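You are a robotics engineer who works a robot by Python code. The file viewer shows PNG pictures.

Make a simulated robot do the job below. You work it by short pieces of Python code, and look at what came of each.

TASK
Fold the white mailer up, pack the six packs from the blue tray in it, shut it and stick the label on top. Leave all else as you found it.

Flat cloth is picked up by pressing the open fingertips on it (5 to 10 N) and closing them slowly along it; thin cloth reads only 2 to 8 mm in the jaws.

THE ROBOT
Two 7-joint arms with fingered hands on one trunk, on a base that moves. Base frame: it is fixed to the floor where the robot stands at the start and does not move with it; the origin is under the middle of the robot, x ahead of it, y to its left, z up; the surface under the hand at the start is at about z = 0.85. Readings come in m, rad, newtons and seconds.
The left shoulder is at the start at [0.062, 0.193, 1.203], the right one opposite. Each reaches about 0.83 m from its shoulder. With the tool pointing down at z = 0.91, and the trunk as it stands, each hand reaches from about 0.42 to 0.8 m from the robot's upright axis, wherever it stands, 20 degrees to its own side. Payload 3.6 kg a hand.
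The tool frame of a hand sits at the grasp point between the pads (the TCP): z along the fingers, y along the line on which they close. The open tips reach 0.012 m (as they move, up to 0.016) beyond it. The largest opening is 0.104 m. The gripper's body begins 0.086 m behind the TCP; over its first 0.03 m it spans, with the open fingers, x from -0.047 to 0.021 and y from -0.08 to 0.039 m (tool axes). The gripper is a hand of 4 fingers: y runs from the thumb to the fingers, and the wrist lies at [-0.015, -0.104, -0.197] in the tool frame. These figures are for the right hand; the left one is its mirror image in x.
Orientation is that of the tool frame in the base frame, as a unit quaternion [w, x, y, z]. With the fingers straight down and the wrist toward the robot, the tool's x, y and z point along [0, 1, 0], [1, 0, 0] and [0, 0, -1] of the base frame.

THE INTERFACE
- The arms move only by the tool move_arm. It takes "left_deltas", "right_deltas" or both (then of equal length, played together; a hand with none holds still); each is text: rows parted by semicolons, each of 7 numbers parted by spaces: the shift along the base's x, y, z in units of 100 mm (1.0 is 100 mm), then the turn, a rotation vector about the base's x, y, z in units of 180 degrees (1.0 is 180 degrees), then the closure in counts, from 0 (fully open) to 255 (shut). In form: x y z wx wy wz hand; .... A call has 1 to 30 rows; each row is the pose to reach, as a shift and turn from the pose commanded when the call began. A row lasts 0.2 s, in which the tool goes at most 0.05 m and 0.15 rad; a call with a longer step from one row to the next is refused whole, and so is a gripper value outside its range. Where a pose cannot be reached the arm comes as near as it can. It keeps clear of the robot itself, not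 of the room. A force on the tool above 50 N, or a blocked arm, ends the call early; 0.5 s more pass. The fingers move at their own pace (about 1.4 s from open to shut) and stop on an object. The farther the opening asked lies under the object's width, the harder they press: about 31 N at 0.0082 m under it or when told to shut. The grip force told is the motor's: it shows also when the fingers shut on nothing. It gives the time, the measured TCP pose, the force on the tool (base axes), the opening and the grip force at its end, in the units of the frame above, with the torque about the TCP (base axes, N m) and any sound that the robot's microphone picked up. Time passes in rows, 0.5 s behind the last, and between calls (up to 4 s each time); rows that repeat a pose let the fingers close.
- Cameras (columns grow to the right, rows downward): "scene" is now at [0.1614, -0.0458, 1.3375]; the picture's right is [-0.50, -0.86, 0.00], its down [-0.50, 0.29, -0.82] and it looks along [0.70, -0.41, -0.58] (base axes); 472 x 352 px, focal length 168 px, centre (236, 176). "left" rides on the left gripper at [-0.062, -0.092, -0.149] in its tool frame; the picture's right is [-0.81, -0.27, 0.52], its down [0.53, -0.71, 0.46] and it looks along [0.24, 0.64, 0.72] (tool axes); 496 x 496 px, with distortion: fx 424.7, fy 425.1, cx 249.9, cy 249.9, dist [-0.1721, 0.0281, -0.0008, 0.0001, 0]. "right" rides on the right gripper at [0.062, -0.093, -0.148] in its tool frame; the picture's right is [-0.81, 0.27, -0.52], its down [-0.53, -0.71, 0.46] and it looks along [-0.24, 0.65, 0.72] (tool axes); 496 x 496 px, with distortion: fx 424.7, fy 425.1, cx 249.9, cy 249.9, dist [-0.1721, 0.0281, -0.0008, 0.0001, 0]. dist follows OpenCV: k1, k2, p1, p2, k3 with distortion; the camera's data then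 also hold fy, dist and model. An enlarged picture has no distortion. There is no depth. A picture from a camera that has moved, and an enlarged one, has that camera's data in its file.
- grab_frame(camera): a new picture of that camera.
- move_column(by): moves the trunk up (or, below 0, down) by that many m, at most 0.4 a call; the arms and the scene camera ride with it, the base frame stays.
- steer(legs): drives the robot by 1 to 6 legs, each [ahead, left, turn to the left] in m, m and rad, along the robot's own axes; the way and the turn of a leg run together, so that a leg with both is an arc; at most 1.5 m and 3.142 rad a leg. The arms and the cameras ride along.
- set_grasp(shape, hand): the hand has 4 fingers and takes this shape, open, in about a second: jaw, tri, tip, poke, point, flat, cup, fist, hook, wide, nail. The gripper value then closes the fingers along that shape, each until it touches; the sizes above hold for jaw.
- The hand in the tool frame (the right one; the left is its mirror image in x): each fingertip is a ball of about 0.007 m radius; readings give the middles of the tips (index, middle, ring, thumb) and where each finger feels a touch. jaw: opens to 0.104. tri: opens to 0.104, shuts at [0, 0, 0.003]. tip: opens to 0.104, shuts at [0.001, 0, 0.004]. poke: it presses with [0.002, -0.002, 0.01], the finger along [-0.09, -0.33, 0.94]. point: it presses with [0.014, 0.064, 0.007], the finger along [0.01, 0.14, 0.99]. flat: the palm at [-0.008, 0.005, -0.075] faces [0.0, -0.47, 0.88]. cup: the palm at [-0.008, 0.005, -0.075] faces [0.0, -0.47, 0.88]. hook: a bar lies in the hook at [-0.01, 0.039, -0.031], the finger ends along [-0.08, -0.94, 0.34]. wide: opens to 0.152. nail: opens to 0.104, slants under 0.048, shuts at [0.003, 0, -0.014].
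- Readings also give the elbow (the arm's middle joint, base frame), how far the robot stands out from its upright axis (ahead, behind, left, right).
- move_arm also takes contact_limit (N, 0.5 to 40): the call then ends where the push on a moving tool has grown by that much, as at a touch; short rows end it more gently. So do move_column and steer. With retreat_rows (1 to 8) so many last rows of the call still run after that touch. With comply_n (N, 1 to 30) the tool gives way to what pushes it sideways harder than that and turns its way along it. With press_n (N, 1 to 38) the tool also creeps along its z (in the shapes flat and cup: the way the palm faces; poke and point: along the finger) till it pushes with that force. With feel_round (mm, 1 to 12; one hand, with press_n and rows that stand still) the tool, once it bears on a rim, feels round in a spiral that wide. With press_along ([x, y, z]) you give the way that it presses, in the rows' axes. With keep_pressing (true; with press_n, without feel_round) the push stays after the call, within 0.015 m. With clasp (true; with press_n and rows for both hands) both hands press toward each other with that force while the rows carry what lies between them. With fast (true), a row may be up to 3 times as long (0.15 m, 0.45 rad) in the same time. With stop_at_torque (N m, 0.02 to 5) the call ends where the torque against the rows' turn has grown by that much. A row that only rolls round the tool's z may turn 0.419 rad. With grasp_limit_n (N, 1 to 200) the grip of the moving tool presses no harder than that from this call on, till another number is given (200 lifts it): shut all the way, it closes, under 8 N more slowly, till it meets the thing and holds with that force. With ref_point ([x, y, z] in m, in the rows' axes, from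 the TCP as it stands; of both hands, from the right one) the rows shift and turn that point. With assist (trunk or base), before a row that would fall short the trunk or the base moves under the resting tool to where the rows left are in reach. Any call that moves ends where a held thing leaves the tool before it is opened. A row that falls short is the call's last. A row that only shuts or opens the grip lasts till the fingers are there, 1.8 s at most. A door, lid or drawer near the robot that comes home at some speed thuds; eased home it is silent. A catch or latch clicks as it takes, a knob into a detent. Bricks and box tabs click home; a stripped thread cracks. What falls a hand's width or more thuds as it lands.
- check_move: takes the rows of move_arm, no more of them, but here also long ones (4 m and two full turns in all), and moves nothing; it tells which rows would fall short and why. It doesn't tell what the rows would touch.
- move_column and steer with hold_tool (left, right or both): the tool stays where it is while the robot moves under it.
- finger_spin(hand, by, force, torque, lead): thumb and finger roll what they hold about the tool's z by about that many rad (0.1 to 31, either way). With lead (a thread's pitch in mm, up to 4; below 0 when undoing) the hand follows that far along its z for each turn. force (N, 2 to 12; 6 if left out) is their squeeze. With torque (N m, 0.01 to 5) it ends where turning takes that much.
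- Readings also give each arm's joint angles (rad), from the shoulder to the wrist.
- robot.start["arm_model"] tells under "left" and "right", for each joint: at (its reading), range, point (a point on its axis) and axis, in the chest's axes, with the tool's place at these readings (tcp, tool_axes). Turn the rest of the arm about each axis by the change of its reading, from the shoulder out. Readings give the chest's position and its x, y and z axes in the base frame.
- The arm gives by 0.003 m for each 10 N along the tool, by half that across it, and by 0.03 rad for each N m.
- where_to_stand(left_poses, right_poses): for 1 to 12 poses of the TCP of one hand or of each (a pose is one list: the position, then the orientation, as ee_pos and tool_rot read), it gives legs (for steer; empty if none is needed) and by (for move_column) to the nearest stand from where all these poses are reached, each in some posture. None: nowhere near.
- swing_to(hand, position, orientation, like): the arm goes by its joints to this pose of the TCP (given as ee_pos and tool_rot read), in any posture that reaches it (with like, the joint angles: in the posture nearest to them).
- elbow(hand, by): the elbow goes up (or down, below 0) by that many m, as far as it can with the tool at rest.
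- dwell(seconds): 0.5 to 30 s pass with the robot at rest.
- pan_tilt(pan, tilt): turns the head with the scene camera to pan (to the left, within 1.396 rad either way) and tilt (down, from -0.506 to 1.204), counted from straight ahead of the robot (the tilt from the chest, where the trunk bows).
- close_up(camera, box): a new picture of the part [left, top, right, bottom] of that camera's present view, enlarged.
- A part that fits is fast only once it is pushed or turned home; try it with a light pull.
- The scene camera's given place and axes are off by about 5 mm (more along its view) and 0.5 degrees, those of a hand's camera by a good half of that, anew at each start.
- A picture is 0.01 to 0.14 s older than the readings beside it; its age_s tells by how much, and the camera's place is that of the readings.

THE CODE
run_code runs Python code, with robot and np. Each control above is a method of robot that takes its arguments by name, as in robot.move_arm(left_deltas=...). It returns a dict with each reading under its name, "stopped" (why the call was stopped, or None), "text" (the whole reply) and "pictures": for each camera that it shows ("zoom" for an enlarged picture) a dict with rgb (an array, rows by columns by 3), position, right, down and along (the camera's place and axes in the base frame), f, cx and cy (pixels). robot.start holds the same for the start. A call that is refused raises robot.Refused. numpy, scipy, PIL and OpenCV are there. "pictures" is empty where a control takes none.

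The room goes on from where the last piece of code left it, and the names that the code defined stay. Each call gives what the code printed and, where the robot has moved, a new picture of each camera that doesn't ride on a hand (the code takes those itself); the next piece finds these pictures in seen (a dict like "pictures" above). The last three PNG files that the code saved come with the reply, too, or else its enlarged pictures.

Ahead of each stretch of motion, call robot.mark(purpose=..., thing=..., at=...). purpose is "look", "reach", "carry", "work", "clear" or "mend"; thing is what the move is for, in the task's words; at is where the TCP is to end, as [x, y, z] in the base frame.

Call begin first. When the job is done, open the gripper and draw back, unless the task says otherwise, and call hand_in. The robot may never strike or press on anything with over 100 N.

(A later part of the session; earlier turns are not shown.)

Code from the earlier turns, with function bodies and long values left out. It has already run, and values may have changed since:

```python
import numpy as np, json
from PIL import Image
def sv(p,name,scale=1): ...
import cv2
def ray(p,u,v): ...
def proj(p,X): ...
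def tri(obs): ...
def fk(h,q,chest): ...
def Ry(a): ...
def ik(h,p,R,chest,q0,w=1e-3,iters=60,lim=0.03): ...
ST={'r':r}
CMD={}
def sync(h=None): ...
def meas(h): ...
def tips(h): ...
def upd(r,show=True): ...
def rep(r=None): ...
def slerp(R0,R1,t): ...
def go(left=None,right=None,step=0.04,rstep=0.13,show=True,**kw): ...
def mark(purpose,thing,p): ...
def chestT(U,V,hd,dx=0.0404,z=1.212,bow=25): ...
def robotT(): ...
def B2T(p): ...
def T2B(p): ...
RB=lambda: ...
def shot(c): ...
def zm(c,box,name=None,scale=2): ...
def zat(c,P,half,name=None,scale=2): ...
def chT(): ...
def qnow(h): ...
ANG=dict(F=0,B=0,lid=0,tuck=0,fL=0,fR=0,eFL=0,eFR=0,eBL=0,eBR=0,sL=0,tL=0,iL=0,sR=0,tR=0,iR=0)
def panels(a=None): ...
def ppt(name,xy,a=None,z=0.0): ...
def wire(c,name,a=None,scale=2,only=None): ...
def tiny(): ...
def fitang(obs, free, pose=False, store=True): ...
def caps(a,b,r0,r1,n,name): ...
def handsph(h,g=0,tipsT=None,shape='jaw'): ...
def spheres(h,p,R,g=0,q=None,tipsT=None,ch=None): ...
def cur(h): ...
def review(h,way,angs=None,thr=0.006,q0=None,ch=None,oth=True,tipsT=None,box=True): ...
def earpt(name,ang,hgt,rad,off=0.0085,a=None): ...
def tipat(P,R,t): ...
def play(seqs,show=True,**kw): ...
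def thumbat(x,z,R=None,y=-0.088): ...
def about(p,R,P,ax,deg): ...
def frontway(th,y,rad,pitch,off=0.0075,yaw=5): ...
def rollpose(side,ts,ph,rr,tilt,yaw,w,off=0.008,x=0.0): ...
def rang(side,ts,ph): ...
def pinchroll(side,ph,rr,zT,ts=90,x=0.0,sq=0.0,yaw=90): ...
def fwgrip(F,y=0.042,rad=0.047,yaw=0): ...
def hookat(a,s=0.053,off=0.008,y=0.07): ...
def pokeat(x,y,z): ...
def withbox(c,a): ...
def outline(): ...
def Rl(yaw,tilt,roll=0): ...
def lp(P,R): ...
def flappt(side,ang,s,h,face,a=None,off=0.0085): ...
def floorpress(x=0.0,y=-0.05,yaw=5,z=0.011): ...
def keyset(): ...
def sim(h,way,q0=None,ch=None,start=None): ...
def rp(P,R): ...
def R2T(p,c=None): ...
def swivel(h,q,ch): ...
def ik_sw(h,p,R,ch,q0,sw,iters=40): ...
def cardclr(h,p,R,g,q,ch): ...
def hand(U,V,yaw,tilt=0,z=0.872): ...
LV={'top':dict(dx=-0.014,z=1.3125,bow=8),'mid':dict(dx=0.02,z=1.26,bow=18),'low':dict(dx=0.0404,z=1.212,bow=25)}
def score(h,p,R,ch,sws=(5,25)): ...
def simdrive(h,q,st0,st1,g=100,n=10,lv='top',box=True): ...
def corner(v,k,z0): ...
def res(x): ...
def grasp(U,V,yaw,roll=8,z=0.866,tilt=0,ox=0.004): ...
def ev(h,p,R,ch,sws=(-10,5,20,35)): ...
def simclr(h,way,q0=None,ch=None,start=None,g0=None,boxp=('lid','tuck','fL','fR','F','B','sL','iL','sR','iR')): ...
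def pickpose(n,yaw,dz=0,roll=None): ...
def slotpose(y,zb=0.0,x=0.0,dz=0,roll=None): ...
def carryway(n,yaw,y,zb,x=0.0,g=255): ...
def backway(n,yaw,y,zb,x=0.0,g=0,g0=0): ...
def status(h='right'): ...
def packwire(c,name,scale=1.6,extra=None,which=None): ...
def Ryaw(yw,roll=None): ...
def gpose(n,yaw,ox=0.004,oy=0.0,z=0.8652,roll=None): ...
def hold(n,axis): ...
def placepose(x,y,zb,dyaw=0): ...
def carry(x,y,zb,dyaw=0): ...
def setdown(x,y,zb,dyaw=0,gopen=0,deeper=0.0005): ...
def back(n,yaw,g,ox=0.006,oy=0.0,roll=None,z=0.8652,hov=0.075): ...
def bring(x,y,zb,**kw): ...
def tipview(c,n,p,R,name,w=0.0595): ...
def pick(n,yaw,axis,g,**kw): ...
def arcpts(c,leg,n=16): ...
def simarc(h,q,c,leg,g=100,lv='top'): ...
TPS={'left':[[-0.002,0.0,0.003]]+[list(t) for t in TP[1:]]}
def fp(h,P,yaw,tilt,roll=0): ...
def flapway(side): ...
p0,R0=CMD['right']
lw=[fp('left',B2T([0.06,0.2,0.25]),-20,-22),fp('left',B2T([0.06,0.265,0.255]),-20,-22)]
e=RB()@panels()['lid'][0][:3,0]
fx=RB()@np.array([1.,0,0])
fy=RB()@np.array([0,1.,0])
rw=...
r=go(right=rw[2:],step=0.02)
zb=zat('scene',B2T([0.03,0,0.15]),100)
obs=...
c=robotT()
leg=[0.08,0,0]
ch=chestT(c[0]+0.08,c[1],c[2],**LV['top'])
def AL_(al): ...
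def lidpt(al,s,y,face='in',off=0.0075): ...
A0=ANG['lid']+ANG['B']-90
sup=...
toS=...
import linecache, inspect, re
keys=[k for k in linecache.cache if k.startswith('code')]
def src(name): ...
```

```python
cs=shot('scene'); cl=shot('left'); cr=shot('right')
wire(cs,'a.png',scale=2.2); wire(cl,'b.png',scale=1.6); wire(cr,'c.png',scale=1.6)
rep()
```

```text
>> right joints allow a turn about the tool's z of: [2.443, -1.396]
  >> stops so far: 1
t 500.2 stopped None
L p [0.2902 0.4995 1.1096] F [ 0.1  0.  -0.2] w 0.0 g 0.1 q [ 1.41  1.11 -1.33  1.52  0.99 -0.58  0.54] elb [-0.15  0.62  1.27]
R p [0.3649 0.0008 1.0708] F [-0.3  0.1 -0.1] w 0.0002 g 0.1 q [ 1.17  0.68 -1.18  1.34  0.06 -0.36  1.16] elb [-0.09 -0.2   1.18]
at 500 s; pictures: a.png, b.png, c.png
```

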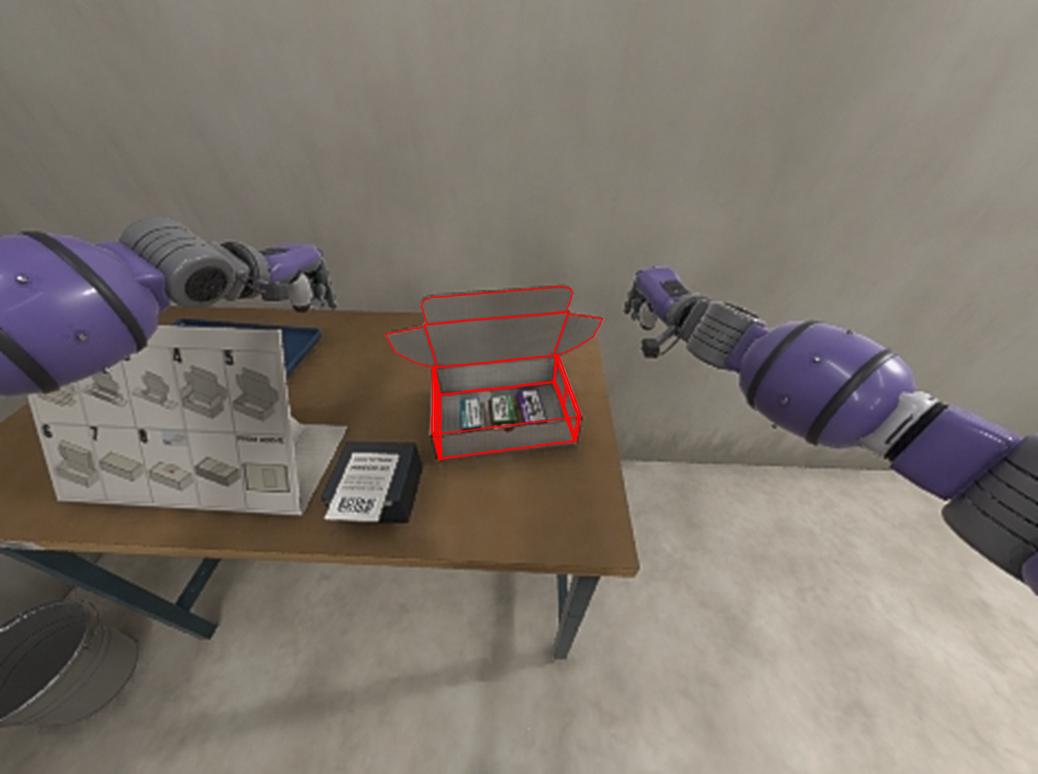

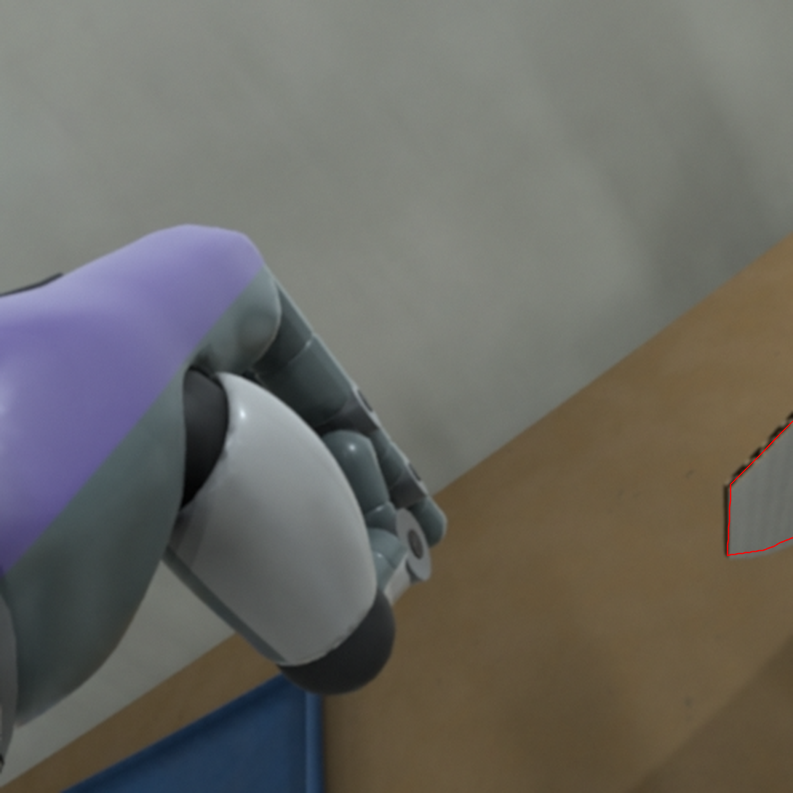

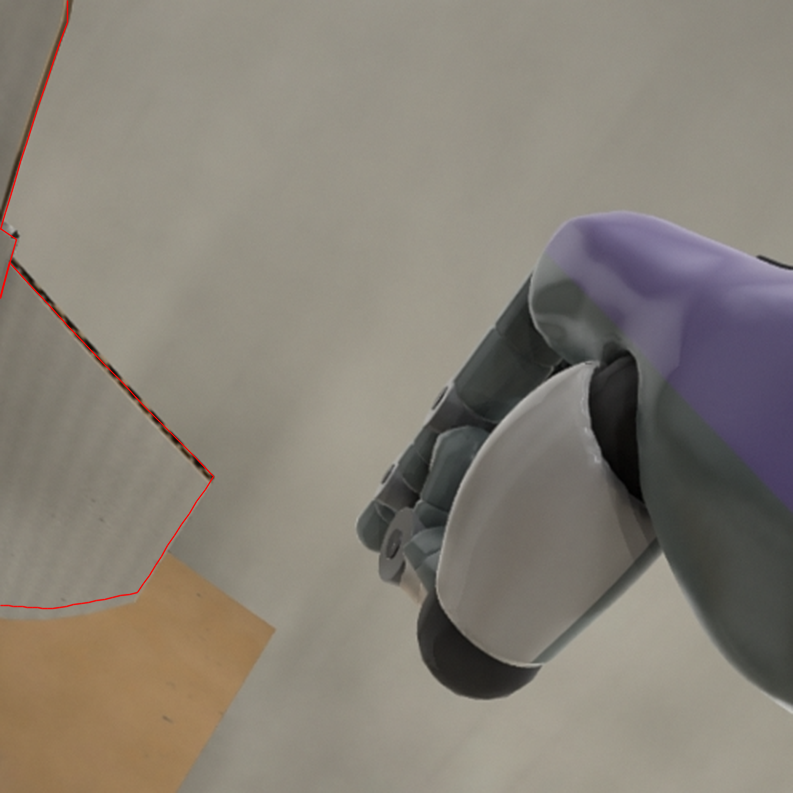

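```python
c1=zm('scene',[10,140,150,245],'a.png',2.4)
zb=zat('scene',B2T([0.0,0,0.15]),70); wire(zb,'b.png',scale=2.2)
sv(zb,'c.png',2.2)
```

```text
at 500 s; pictures: a.png, b.png, c.png
```

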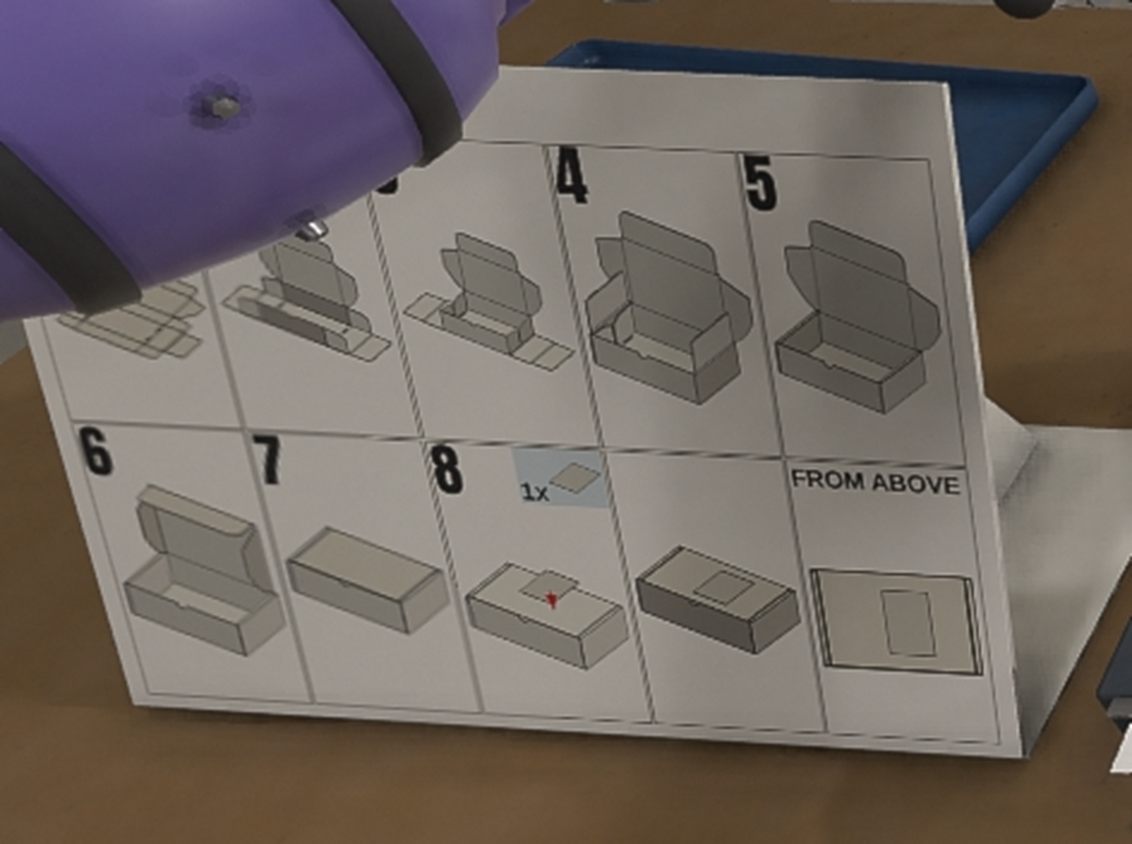

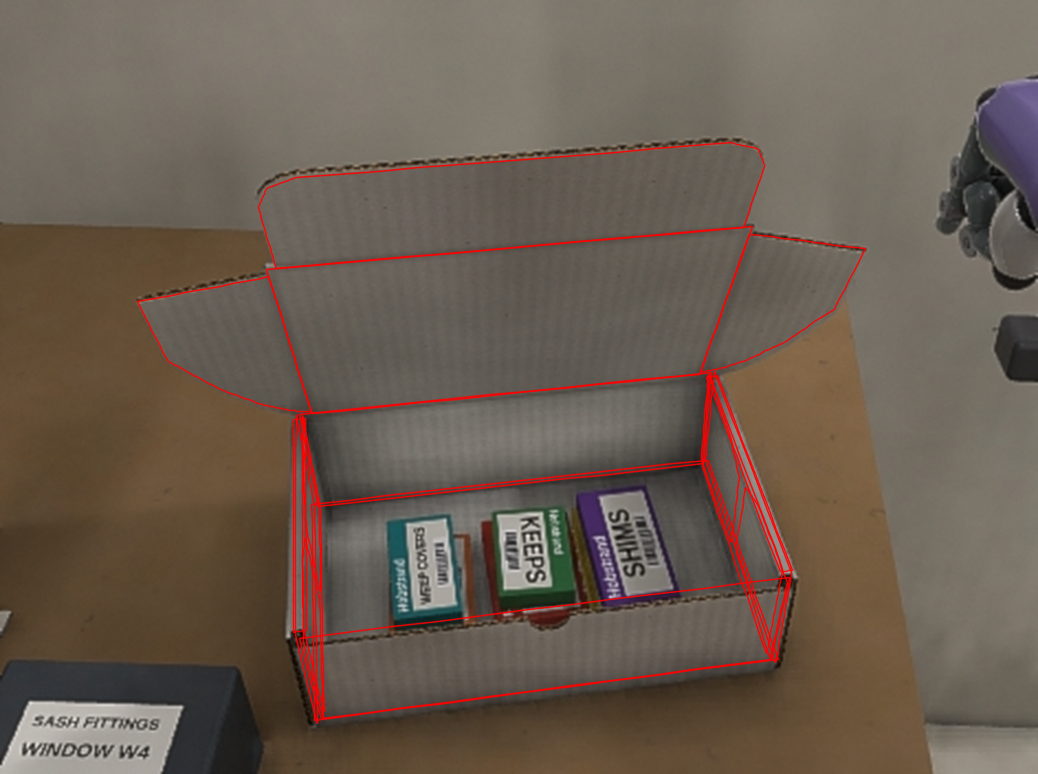

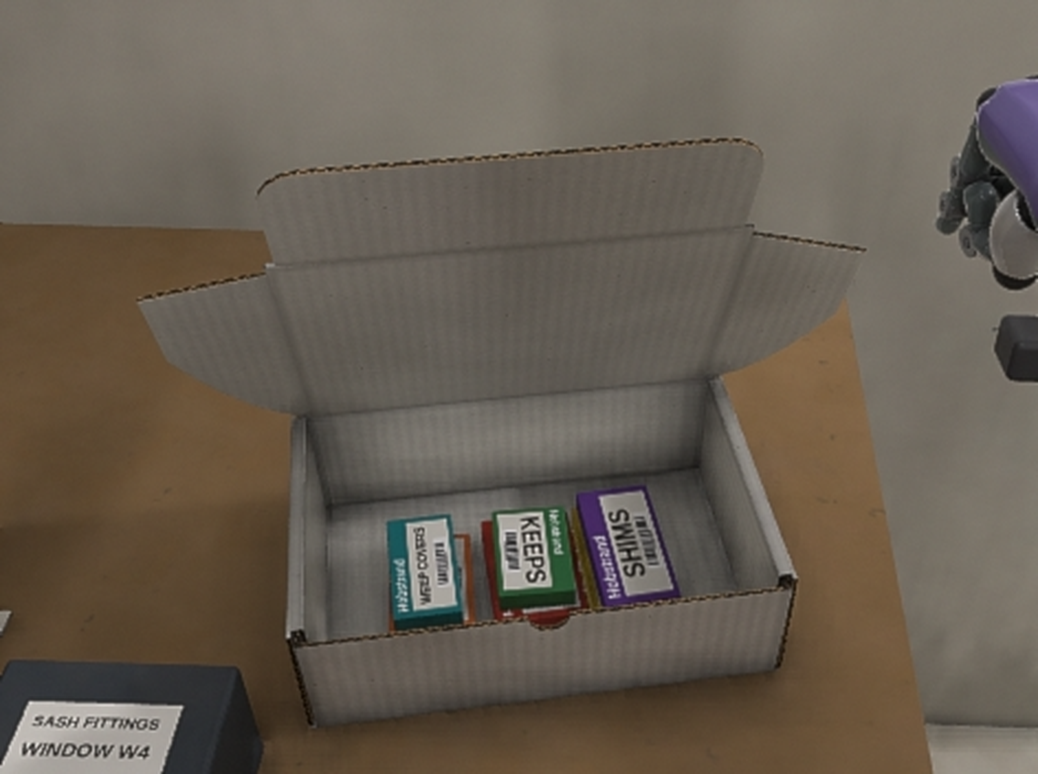

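```python
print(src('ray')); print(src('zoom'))
p,R=meas('right')
z=zm('right',[200,130,440,450][:1]+[180,460,440],None,2)
im=np.array(Image.fromarray(z['rgb'].astype(np.uint8)).resize((992,992),Image.LANCZOS))
T=tips('right'); print(ST['r']['right_fingertips'])
for t,c in zip(T,[(255,0,0),(0,255,0),(0,0,255),(255,255,0)]):
    u,v=proj(z,t)[0]*2; d=(t-z['position'])@z['along']; cv2.circle(im,(int(u),int(v)),int(2*z['f']*0.007/d),c,1)
# grid in the tool plane x=0.008
for y in np.arange(-0.05,0.051,0.01):
    for zz in np.arange(-0.09,0.011,0.01):
        u,v=proj(z,p+R@[0.010,y,zz])[0]*2; cv2.circle(im,(int(u),int(v)),2,(0,255,255),-1)
        if abs(round(y*100))%2==0 and abs(round(zz*100))%2==0: cv2.putText(im,'%d,%d'%(round(y*1000),round(zz*1000)),(int(u)+3,int(v)),0,0.4,(0,255,255),1)
Image.fromarray(im).save('a.png')
z2=zat('scene',meas('right')[0]+[-0.03,0,0.04],30,'b.png',2)
```

```text
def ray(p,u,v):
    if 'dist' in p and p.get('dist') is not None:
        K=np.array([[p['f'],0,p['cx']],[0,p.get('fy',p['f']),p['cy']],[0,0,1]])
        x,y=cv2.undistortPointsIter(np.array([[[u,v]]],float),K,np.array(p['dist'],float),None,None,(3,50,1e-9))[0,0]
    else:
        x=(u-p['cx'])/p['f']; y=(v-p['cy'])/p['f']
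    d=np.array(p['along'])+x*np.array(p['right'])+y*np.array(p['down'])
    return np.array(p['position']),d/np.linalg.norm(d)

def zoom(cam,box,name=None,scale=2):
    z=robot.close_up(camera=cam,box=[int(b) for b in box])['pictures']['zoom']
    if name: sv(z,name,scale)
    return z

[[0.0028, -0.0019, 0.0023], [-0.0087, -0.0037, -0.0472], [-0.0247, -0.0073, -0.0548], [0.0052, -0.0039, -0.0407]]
at 500 s; pictures: a.png, b.png
```

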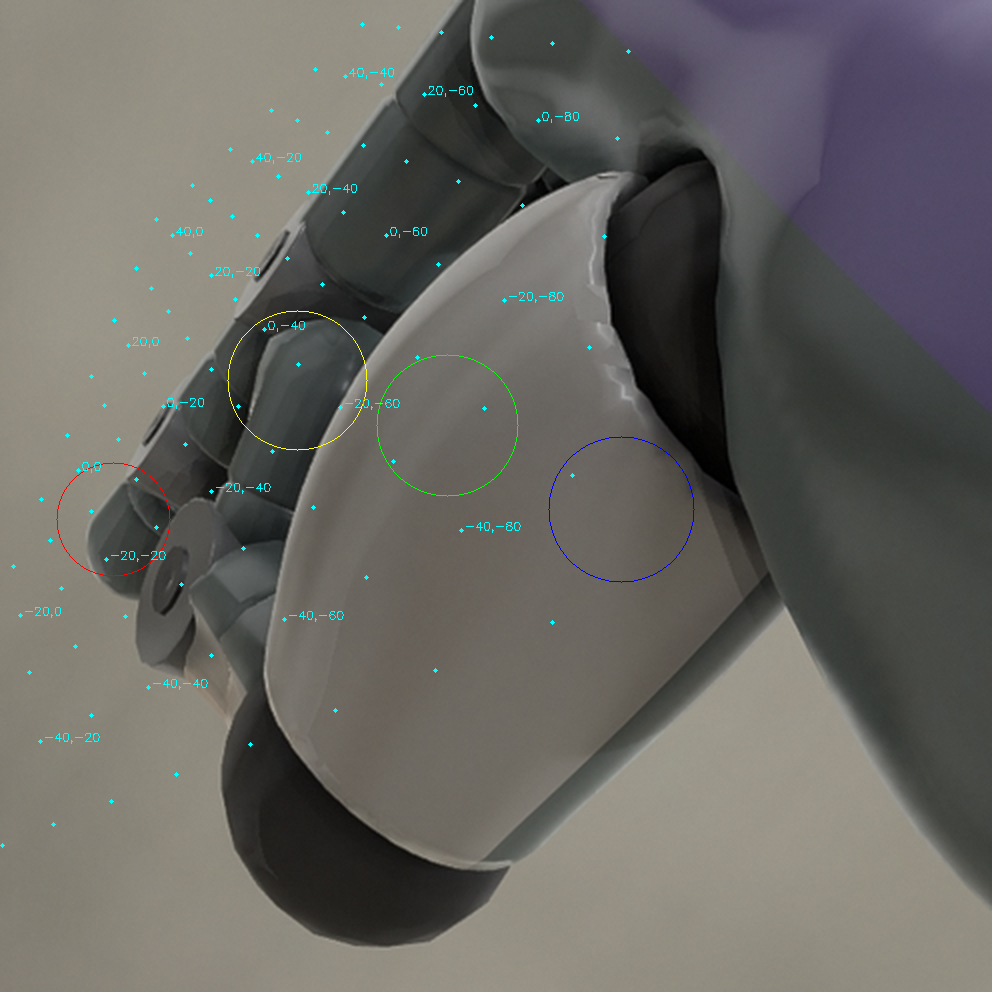

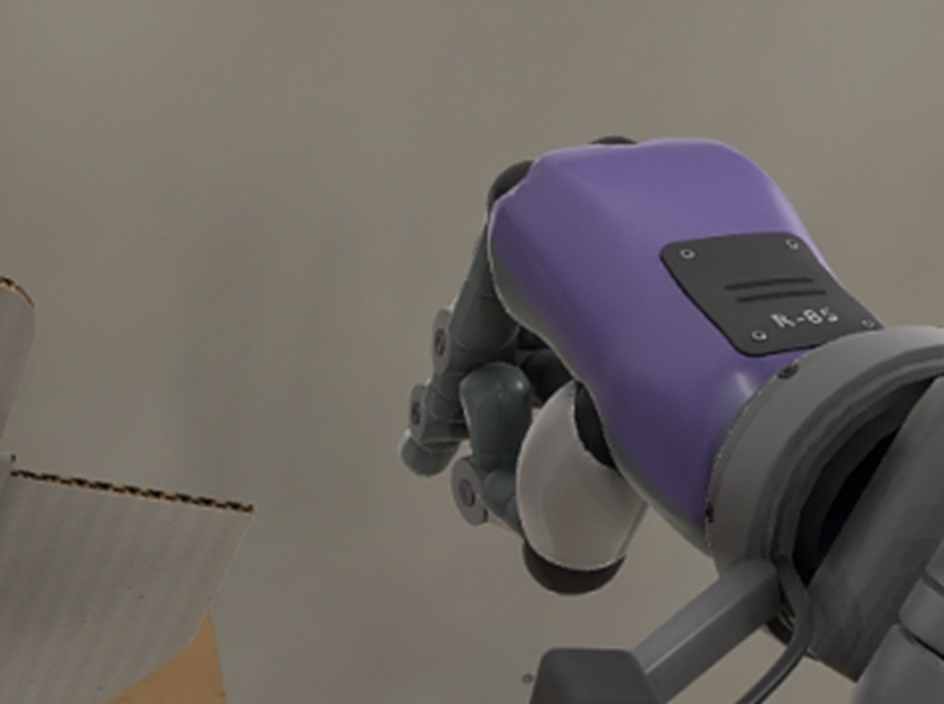

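```python
p,R=meas('right')
for n,a,b in (('IP',(170,582),(468,491)),('MCP',(375,800),(575,548)),('PIP',(272,258),(440,343)),('DIP',(153,428),(416,412)),('tip',(128,545),(425,452)),('thtip',(305,375),(497,395))):
    X,e=tri([(z,*a,2),(z2,*b,2)]); print(n,((X-p)@R).round(4),e)
    o,d=ray(z,a[0]/2,a[1]/2); o=(o-p)@R; d=d@R
    print('    ',[(o+d*(x-o[0])/d[0]).round(3) for x in (0.0,0.005,0.01,0.015,0.02)])
tiny()
```

```text
IP [ 0.0043 -0.0209 -0.0239] [0.0, 0.0]
     [array([ 0.   , -0.015, -0.014]), array([ 0.005, -0.022, -0.026]), array([ 0.01 , -0.029, -0.037]), array([ 0.015, -0.036, -0.049]), array([ 0.02 , -0.043, -0.061])]
MCP [-0.006  -0.0441 -0.0506] [0.0008, 0.0008]
     [array([ 0.   , -0.05 , -0.061]), array([ 0.005, -0.053, -0.069]), array([ 0.01 , -0.057, -0.076]), array([ 0.015, -0.061, -0.084]), array([ 0.02 , -0.065, -0.092])]
PIP [ 0.0102  0.0128 -0.0355] [0.0004, 0.0004]
     [array([ 0.   ,  0.035, -0.012]), array([ 0.005,  0.024, -0.024]), array([ 0.01 ,  0.013, -0.036]), array([ 0.015,  0.001, -0.048]), array([ 0.02, -0.01, -0.06])]
DIP [ 0.0064  0.0042 -0.0095] [0.0, 0.0]
     [array([0.   , 0.017, 0.008]), array([ 0.005,  0.007, -0.006]), array([ 0.01 , -0.003, -0.019]), array([ 0.015, -0.013, -0.033]), array([ 0.02 , -0.022, -0.047])]
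tip [-0.0013 -0.0022  0.005 ] [0.0002, 0.0002]
     [array([ 0.   , -0.004,  0.002]), array([ 0.005, -0.012, -0.011]), array([ 0.01 , -0.02 , -0.024]), array([ 0.015, -0.028, -0.038]), array([ 0.02 , -0.036, -0.051])]
thtip [ 0.0042 -0.0039 -0.0429] [0.0013, 0.0013]
     [array([ 0.   ,  0.005, -0.031]), array([ 0.005, -0.004, -0.042]), array([ 0.01 , -0.012, -0.052]), array([ 0.015, -0.021, -0.062]), array([ 0.02 , -0.03 , -0.072])]
at 500 s; pictures: none.png
```

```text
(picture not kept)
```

```python
handsph_jaw=handsph
SHAPE={'left':'poke','right':'poke'}
def handsph(h,g=0,tipsT=None,shape=None):
    if SHAPE[h]!='poke': return handsph_jaw(h,g,tipsT)
    S=[]
    S+=caps([0.008,0.031,-0.072],[0.004,0.013,-0.035],0.010,0.009,5,'indexP')+caps([0.004,0.013,-0.035],[0.002,0.004,-0.010],0.009,0.0075,4,'index')[1:]+[(np.array([0.002,-0.001,0.003]),0.007,'indexTip')]
    S+=caps([-0.011,0.031,-0.076],[-0.012,0.013,-0.033],0.010,0.009,5,'middleP')+caps([-0.012,0.013,-0.033],[-0.011,-0.013,-0.030],0.009,0.008,4,'middle')
    S+=caps([-0.031,0.028,-0.072],[-0.028,0.010,-0.036],0.010,0.009,5,'ringP')+caps([-0.028,0.010,-0.036],[-0.026,-0.014,-0.037],0.009,0.008,4,'ring')
    S+=caps([0.005,-0.004,-0.041],[0.0,-0.022,-0.024],0.007,0.0085,4,'thumb')+caps([0.0,-0.022,-0.024],[-0.006,-0.044,-0.051],0.0085,0.012,5,'thumb')[1:]+caps([-0.006,-0.044,-0.051],[-0.002,-0.026,-0.095],0.013,0.019,5,'thenar')
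    for x_ in (0.008,-0.011,-0.031): S+=caps([x_,0.026,-0.079],[x_*0.7-0.005,-0.05,-0.125],0.014,0.02,7,'palm')
    S+=[(np.array([-0.015,-0.064,-0.145]),0.032,'flange'),(np.array([-0.015,-0.104,-0.197]),0.055,'wrist'),(np.array([0.066,-0.1,-0.157]),0.024,'camera')]+caps([0.0,-0.08,-0.16],[0.06,-0.105,-0.165],0.012,0.012,4,'camera')
    C=np.array([s[0] for s in S]); C[:,0]*=(1 if h=='right' else -1)
    return C,np.array([s[1] for s in S]),[s[2] for s in S]
TPS={'left':[[-0.002,-0.001,0.003]]+TPS['left'][1:],'right':[[0.002,-0.001,0.003]]+TPS['right'][1:]}
c=robotT(); print(c); sync()
ch2=chestT(c[0]+0.08,c[1],c[2],**LV['top'])
A0=ANG['lid']+ANG['B']-90
# state after the drive with the right tool held
qR0,e=ik('right',*meas('right'),ch2,qnow('right')); qL0=qnow('left'); pL0,RL0=fk('left',qL0,ch2)[:2]
print('L after',T2B(pL0).round(3),'R',T2B(meas('right')[0]).round(3))
AH=-3
toS=[fp('right',B2T([-0.035,-0.215,0.2]),25,-40),fp('right',B2T([-0.05,-0.14,0.195]),30,-55),fp('right',lidpt(A0,0.145,-0.05,off=0.03),30,-64)]
sup=[fp('right',lidpt(a,0.145,-0.04),30,tl) for a,tl in ((A0,-64),(12,-60),(AH,-56))]
qR=review('right',toS+sup,[{}]*4+[AL_(12),AL_(AH)],oth=False,ch=ch2,q0=qR0)
print(simclr('right',toS,q0=qR0,ch=ch2)[1])
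oth=spheres('right',*sup[-1][:2],q=qR,ch=ch2)
def flapway(h,al,tab,yaw):
    side='L' if h=='left' else 'R'; sg=-1 if h=='left' else 1
    W=[fp(h,flappt(side,a,s,hh,'out',AL_(al),off=o),sg*(yaw+dy),tl) for a,s,hh,o,dy,tl in tab]
    return W,[{**AL_(al),'f'+side:max(t[0],0)} for t in tab]
tabL=[(-5,0.165,0.055,0.022,0,-15),(-5,0.133,0.05,0.018,0,-13),(0,0.133,0.05,0.007,0,-13),(25,0.133,0.05,0.007,0,-13),(50,0.133,0.05,0.007,0,-15),(75,0.133,0.05,0.007,0,-20),(100,0.131,0.05,0.007,0,-28),(120,0.12,0.05,0.007,0,-40),(140,0.108,0.05,0.007,0,-50),(160,0.098,0.05,0.007,0,-57),(178,0.092,0.05,0.007,0,-60)]
WL,AL=flapway('left',AH,tabL,20)
qL=review('left',WL,AL,oth=oth,ch=ch2,q0=qL0)
tiny()
```

```text
[-0.3163  0.167  -0.3222]
L after [0.14  0.251 0.257] R [ 0.026 -0.235  0.218]
0 [-0.035 -0.217  0.203] m0.75  {}
1 [-0.051 -0.143  0.198] m0.73  {}
2 [-0.003 -0.053  0.197] m0.83  {}
3 [ 0.018 -0.043  0.207] m0.79  {'lid:index': 3, 'lid:indexTip': 1, 'lid:middleP': 3, 'lid:middle': 3, 'lid:ringP': -1, 'lid:ring': -1, 'tuck:index': 6, 'tuck:middleP': 1, 'tuck:middle': 1, 'tuck:ringP': -3, 'tuck:ring': -3, 'tuck:palm': 2}
4 [ 0.048 -0.043  0.219] m0.82  {'lid:index': 5, 'lid:indexTip': 1, 'lid:ringP': 3, 'lid:ring': 3, 'tuck:middleP': 6, 'tuck:middle': 6, 'tuck:ringP': 2, 'tuck:ring': 2}
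5 [ 0.086 -0.043  0.225] m0.80  {'lid:indexTip': 0}
{'m': 0.72, 'e': 0.0001, 'sw': -49}
0 [0.126 0.177 0.243] m0.97  {}
1 [0.12  0.172 0.212] m0.98  {'fL:thumb': 1}
2 [0.105 0.174 0.213] m0.90  {'fL:index': 1, 'fL:indexTip': 0}
3 [0.083 0.173 0.214] m0.80  {'fL:index': 0, 'fL:indexTip': 0}
4 [0.063 0.163 0.215] m0.68  {'fL:index': 0, 'fL:indexTip': 0}
5 [0.05  0.145 0.215] m0.58  {'fL:index': -1, 'fL:indexTip': 0}
6 [0.045 0.124 0.214] m0.53  {'fL:index': 0, 'fL:indexTip': 0}
7 [0.047 0.107 0.202] m0.54  {'fL:index': 3, 'fL:indexTip': 0}
8 [0.054 0.092 0.19 ] m0.65  {'fL:indexTip': 0}
9 [0.067 0.081 0.179] m0.79  {'fL:indexTip': 0}
10 [0.081 0.075 0.172] m0.90  {'lid:indexTip': 2, 'fL:indexTip': 0}
at 500 s; pictures: none.png
```

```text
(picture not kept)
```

```python
mark('reach','white mailer',meas('right')[0])
r=robot.steer(legs=[[0.08,0,0]],hold_tool='right'); upd(r); print(r['stopped']); sync(); print(robotT(), chT()[0], ch2[0])
zb=zat('scene',B2T([0.02,0,0.15]),85); wire(zb,'a.png',scale=2.2)
```

```text
>> stops so far: 1
t 502.4 stopped None
L p [0.3697 0.5018 1.1088] F [ 0.3  0.5 -0.5] w 0.0 g 0.2 q [ 1.41  1.1  -1.33  1.52  0.99 -0.57  0.54] elb [-0.08  0.62  1.27]
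R p [0.3652 0.0022 1.0688] F [ 0.2 -0.5  0. ] w 0.0002 g 0.0 q [ 1.    0.86 -1.1   1.73 -0.06 -0.54  1.25] elb [-0.05 -0.25  1.18]
None
[-0.2401  0.1675  0.1935] [-0.2531  0.164   1.3128] [-0.2503  0.1671  1.3125]
at 502 s; pictures: scene, a.png
```

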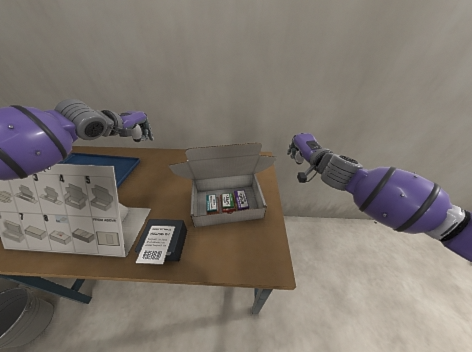

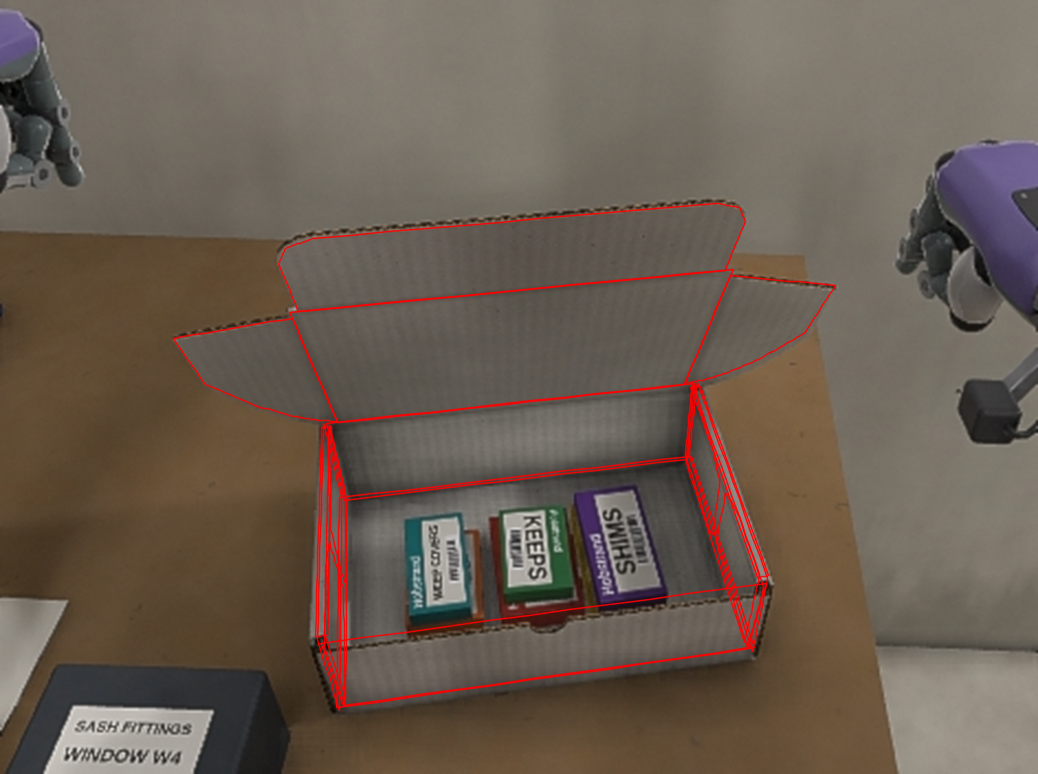

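```python
toS=[fp('right',B2T([-0.03,-0.215,0.2]),22,-40),fp('right',B2T([-0.048,-0.14,0.195]),20,-56),fp('right',lidpt(A0,0.145,-0.05,off=0.03),18,-66)]
sup=[fp('right',lidpt(a,0.145,-0.04),18,tl) for a,tl in ((A0,-66),(12,-62),(AH,-57))]
qR=review('right',toS+sup,[{}]*4+[AL_(12),AL_(AH)],oth=False)
print(simclr('right',toS)[1])
pre=fp('left',flappt('L',0,0.17,0.055,'out',AL_(AH),off=0.016),-20,-8)
l0,lR=CMD['left']; LW=[(l0+(pre[0]-l0)*t,slerp(lR,pre[1],t),0) for t in (0.35,0.7,1)]
print(simclr('left',LW)[1]); review('left',[pre],[AL_(AH)],oth=spheres('right',*sup[-1][:2],q=qR))
mark('reach','white mailer',toS[-1][0])
r=go(left=LW,right=toS,step=0.035,show=False)
if not r.get('bad'):
    mark('work','white mailer',sup[-1][0])
    r=go(right=sup,step=0.015,show=True)
zb=zat('scene',B2T([0.04,0,0.17]),85); wire(zb,'a.png',a=AL_(AH),scale=2.2)
cl=shot('left'); wire(cl,'b.png',a=AL_(AH),scale=2)
```

```text
0 [-0.03  -0.217  0.203] m0.73  {}
1 [-0.049 -0.143  0.198] m0.64  {}
2 [-0.003 -0.053  0.197] m0.58  {}
3 [ 0.017 -0.043  0.207] m0.56  {'lid:index': 4, 'lid:indexTip': 1, 'tuck:ringP': 6, 'tuck:ring': 6}
4 [ 0.048 -0.043  0.219] m0.64  {'lid:indexTip': 1}
5 [ 0.085 -0.043  0.225] m0.68  {'lid:indexTip': 0}
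{'m': 0.59, 'e': 0.0001, 'sw': -72}
{'m': 0.99, 'e': 0.0, 'sw': -7}
0 [0.116 0.179 0.249] m1.03  {}
  >> right_touch: [[-0.0035, 0.0014, 0.0088], -, -, -]
  >> right joints allow a turn about the tool's z of: [0.873, -5.236]
  >> stops so far: 1
t 506.8 stopped None
L p [0.3641 0.4244 1.1036] F [-1.1 -0.6 -0.6] w 0.0 g 0.1 q [ 1.5   0.9  -1.35  1.48  1.06 -0.92  0.54] elb [-0.02  0.59  1.27]
R p [0.3822 0.2011 1.0797] F [-0.2 -0.2 -0.5] w 0.0002 g 0.0 q [ 0.76  0.26 -0.74  1.43 -0.39 -0.18  0.96] elb [-0.04 -0.09  1.07]
at 507 s; pictures: scene, a.png, b.png
```

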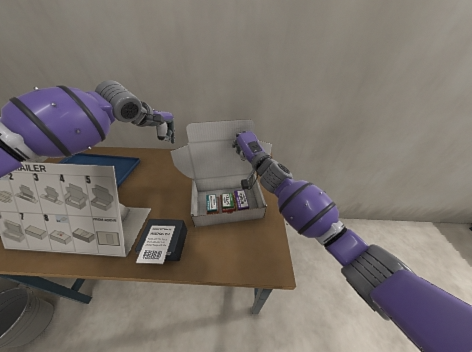

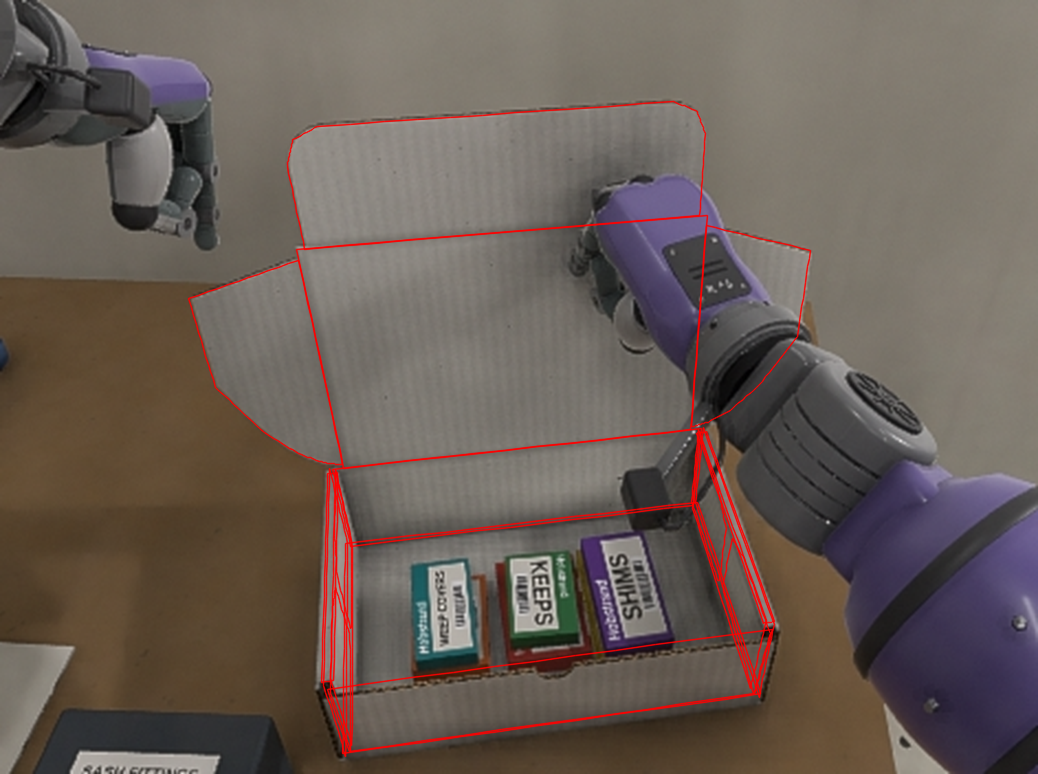

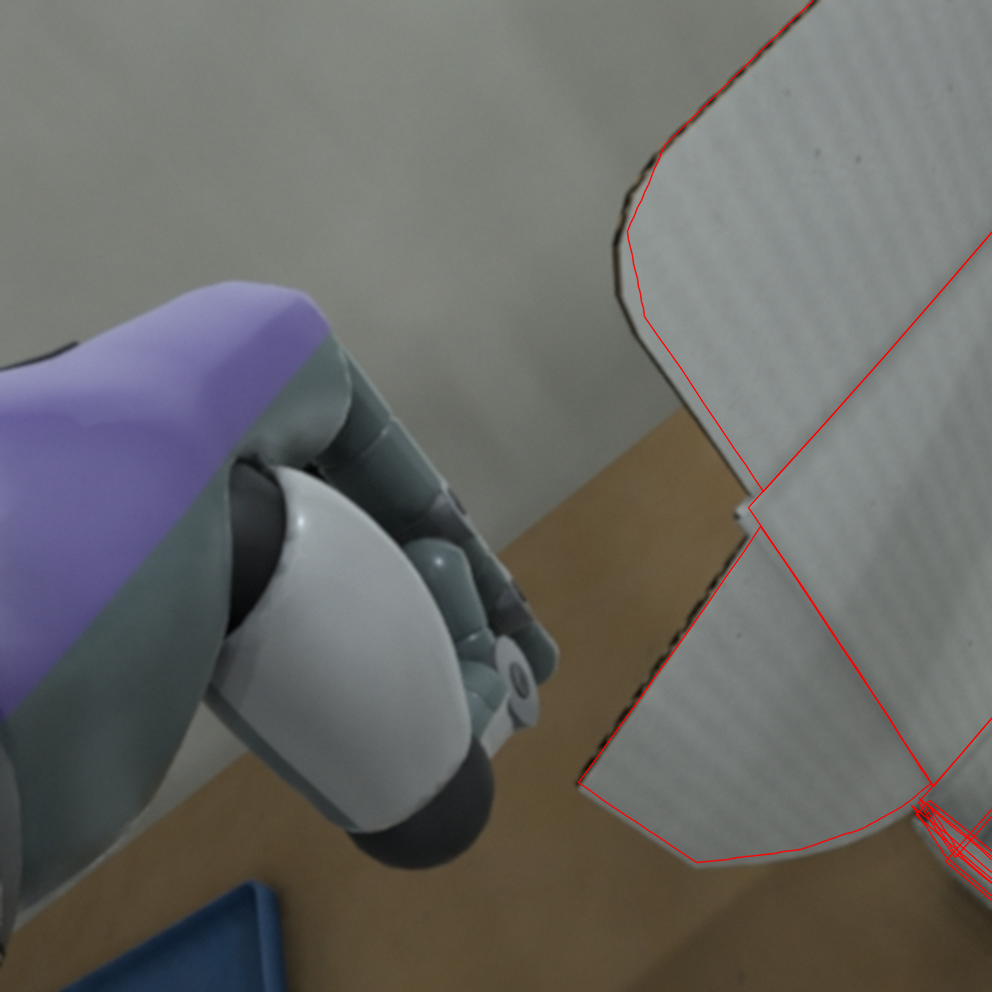

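```python
ANG.update(AL_(AH))
tabL=[(-5,0.15,0.052,0.0135,0,-6),(-5,0.135,0.05,0.0125,0,-6),(0,0.135,0.05,0.007,0,-6),(15,0.135,0.05,0.007,0,-8),(30,0.134,0.05,0.007,0,-10),(45,0.134,0.05,0.007,0,-13),(60,0.134,0.05,0.007,0,-16),(75,0.133,0.05,0.007,0,-20),(90,0.132,0.05,0.007,0,-25),(105,0.129,0.05,0.007,0,-31)]
WL,AL=flapway('left',AH,tabL,20)
AL[0]['fL']=AL[1]['fL']=-5
review('left',WL,AL)
mark('work','white mailer',WL[-1][0])
r=go(left=WL,step=0.014,rstep=0.1)
zb=zat('scene',B2T([0.04,0,0.17]),85); wire(zb,'a.png',a={'fL':105},scale=2.2)
cl=shot('left'); wire(cl,'b.png',a={'fL':105},scale=2)
```

```text
0 [0.117 0.175 0.229] m1.09  {}
1 [0.115 0.173 0.214] m1.09  {'fL:indexTip': 6}
2 [0.105 0.174 0.214] m1.03  {'fL:index': 2, 'fL:indexTip': 0}
3 [0.092 0.175 0.215] m0.93  {'fL:index': 2, 'fL:indexTip': 0}
4 [0.079 0.172 0.215] m0.84  {'fL:index': 1, 'fL:indexTip': 0}
5 [0.067 0.166 0.215] m0.75  {'fL:index': 0, 'fL:indexTip': 0}
6 [0.057 0.157 0.216] m0.67  {'fL:index': 0, 'fL:indexTip': 0}
7 [0.05  0.145 0.215] m0.61  {'fL:index': -1, 'fL:indexTip': 0}
8 [0.045 0.133 0.215] m0.56  {'fL:index': 0, 'fL:indexTip': 0}
9 [0.044 0.12  0.212] m0.54  {'fL:index': 1, 'fL:indexTip': 0}
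  >> left_touch: [[-0.009, 0.004, -0.011], -, -, -]
  >> right_touch: [[0.0052, 0.0047, 0.0106], -, -, -]
  >> left joints allow a turn about the tool's z of: [0.698, -2.269]
  >> stops so far: 1
t 509.8 stopped None
L p [0.3075 0.3519 1.0676] F [0.1 2.2 1.2] w 0.0 g 0.1 q [ 1.12  1.01 -1.27  1.98  0.1  -0.83  1.3 ] elb [-0.07  0.61  1.21]
R p [0.3814 0.2025 1.0802] F [-0.6 -0.3  1.2] w 0.0002 g 0.1 q [ 0.76  0.26 -0.74  1.43 -0.39 -0.18  0.96] elb [-0.04 -0.09  1.07]
at 510 s; pictures: scene, a.png, b.png
```

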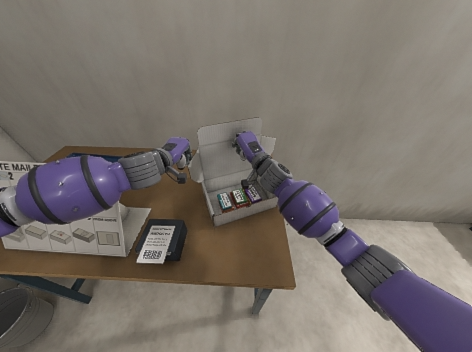

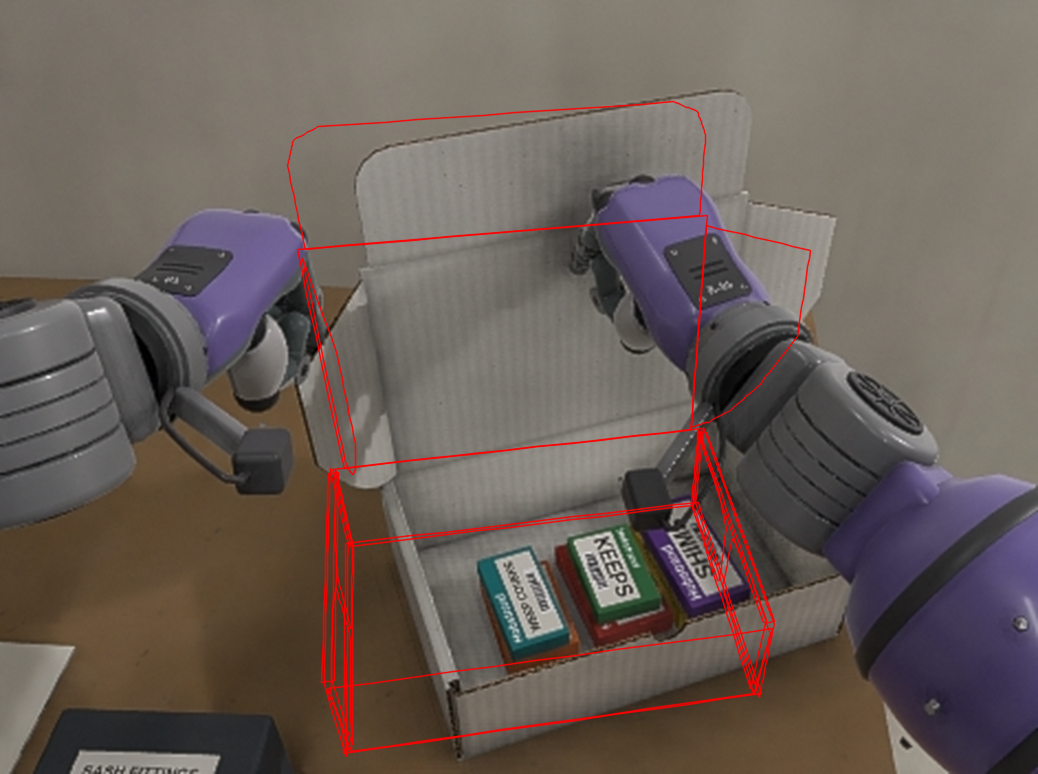

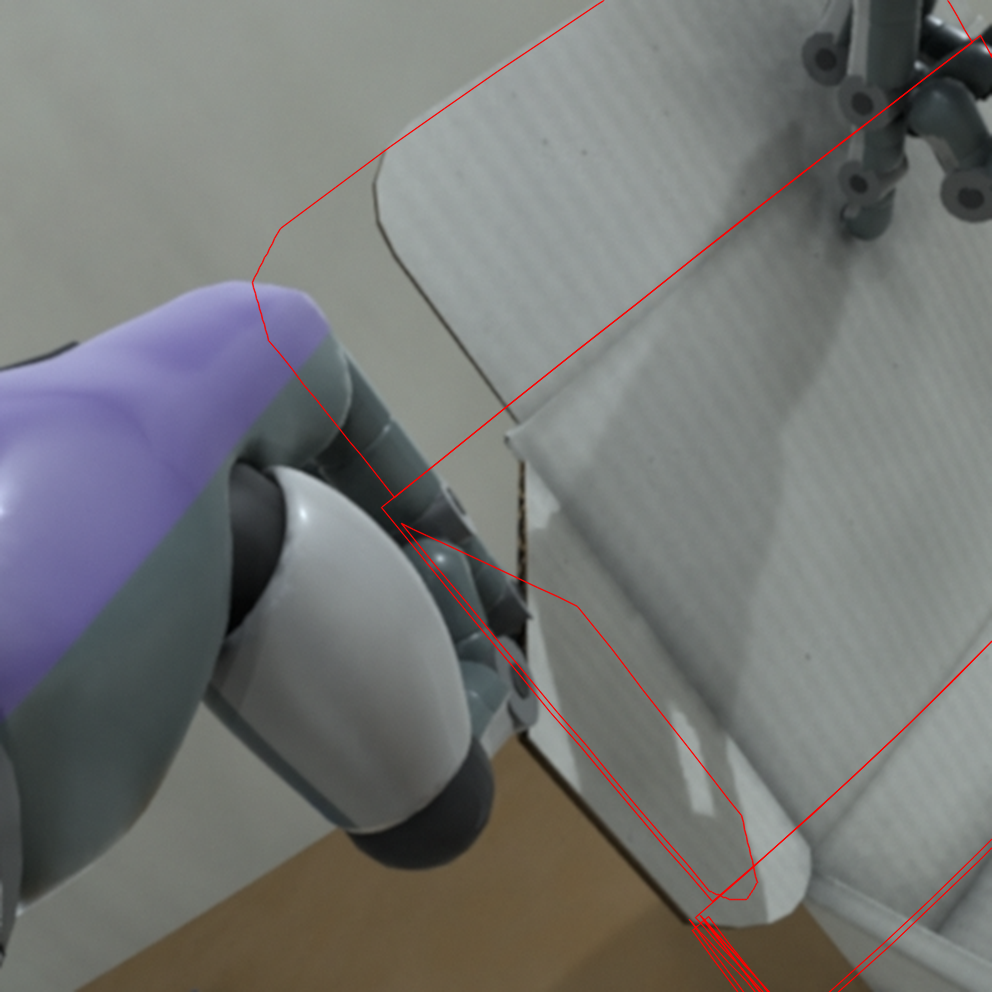

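```python
r=robot.dwell(seconds=1.5); upd(r)
print([l for l in r['text'].split('\n') if 'force' in l or 'torque' in l])
zb=zat('scene',B2T([0.04,-0.03,0.16]),80); sv(zb,'a.png',2.4)
cl=shot('left'); zl=zm('left',[340,380,470,496],'b.png',2)
cr=shot('right'); sv(cr,'c.png',2)
```

```text
>> left_mean force: [0.09, 2.36, 1.77]
  >> left_touch: [[-0.0089, 0.0059, -0.0123], -, -, -]
  >> right_mean force: [-0.91, -0.32, 0.04]
  >> right_touch: [[0.005, 0.0021, 0.0109], -, -, -]
  >> stops so far: 1
t 511.4 stopped None
L p [0.3072 0.353  1.0656] F [-0.   1.6  0.5] w 0.0 g 0.1 q [ 1.12  1.01 -1.27  1.98  0.1  -0.83  1.3 ] elb [-0.07  0.61  1.21]
R p [0.3817 0.2025 1.0797] F [-2.6 -2.  -0.6] w 0.0002 g 0.0 q [ 0.76  0.26 -0.74  1.43 -0.39 -0.18  0.96] elb [-0.04 -0.09  1.07]
['left_contact_force: [0.5, 1.5, 0.5]', 'left_mean force: [0.09, 2.36, 1.77]', 'left_wrist_torque: [-0.02, -0.01, 0.01]', 'left_gripper_force: 0.1', 'right_contact_force: [-3.1, -1.1, -0.6]', 'right_mean force: [-0.91, -0.32, 0.04]', 'right_wrist_torque: [0.05, -0.01, 0.04]', 'right_gripper_force: 0.0']
at 511 s; pictures: scene, a.png, b.png, c.png
```

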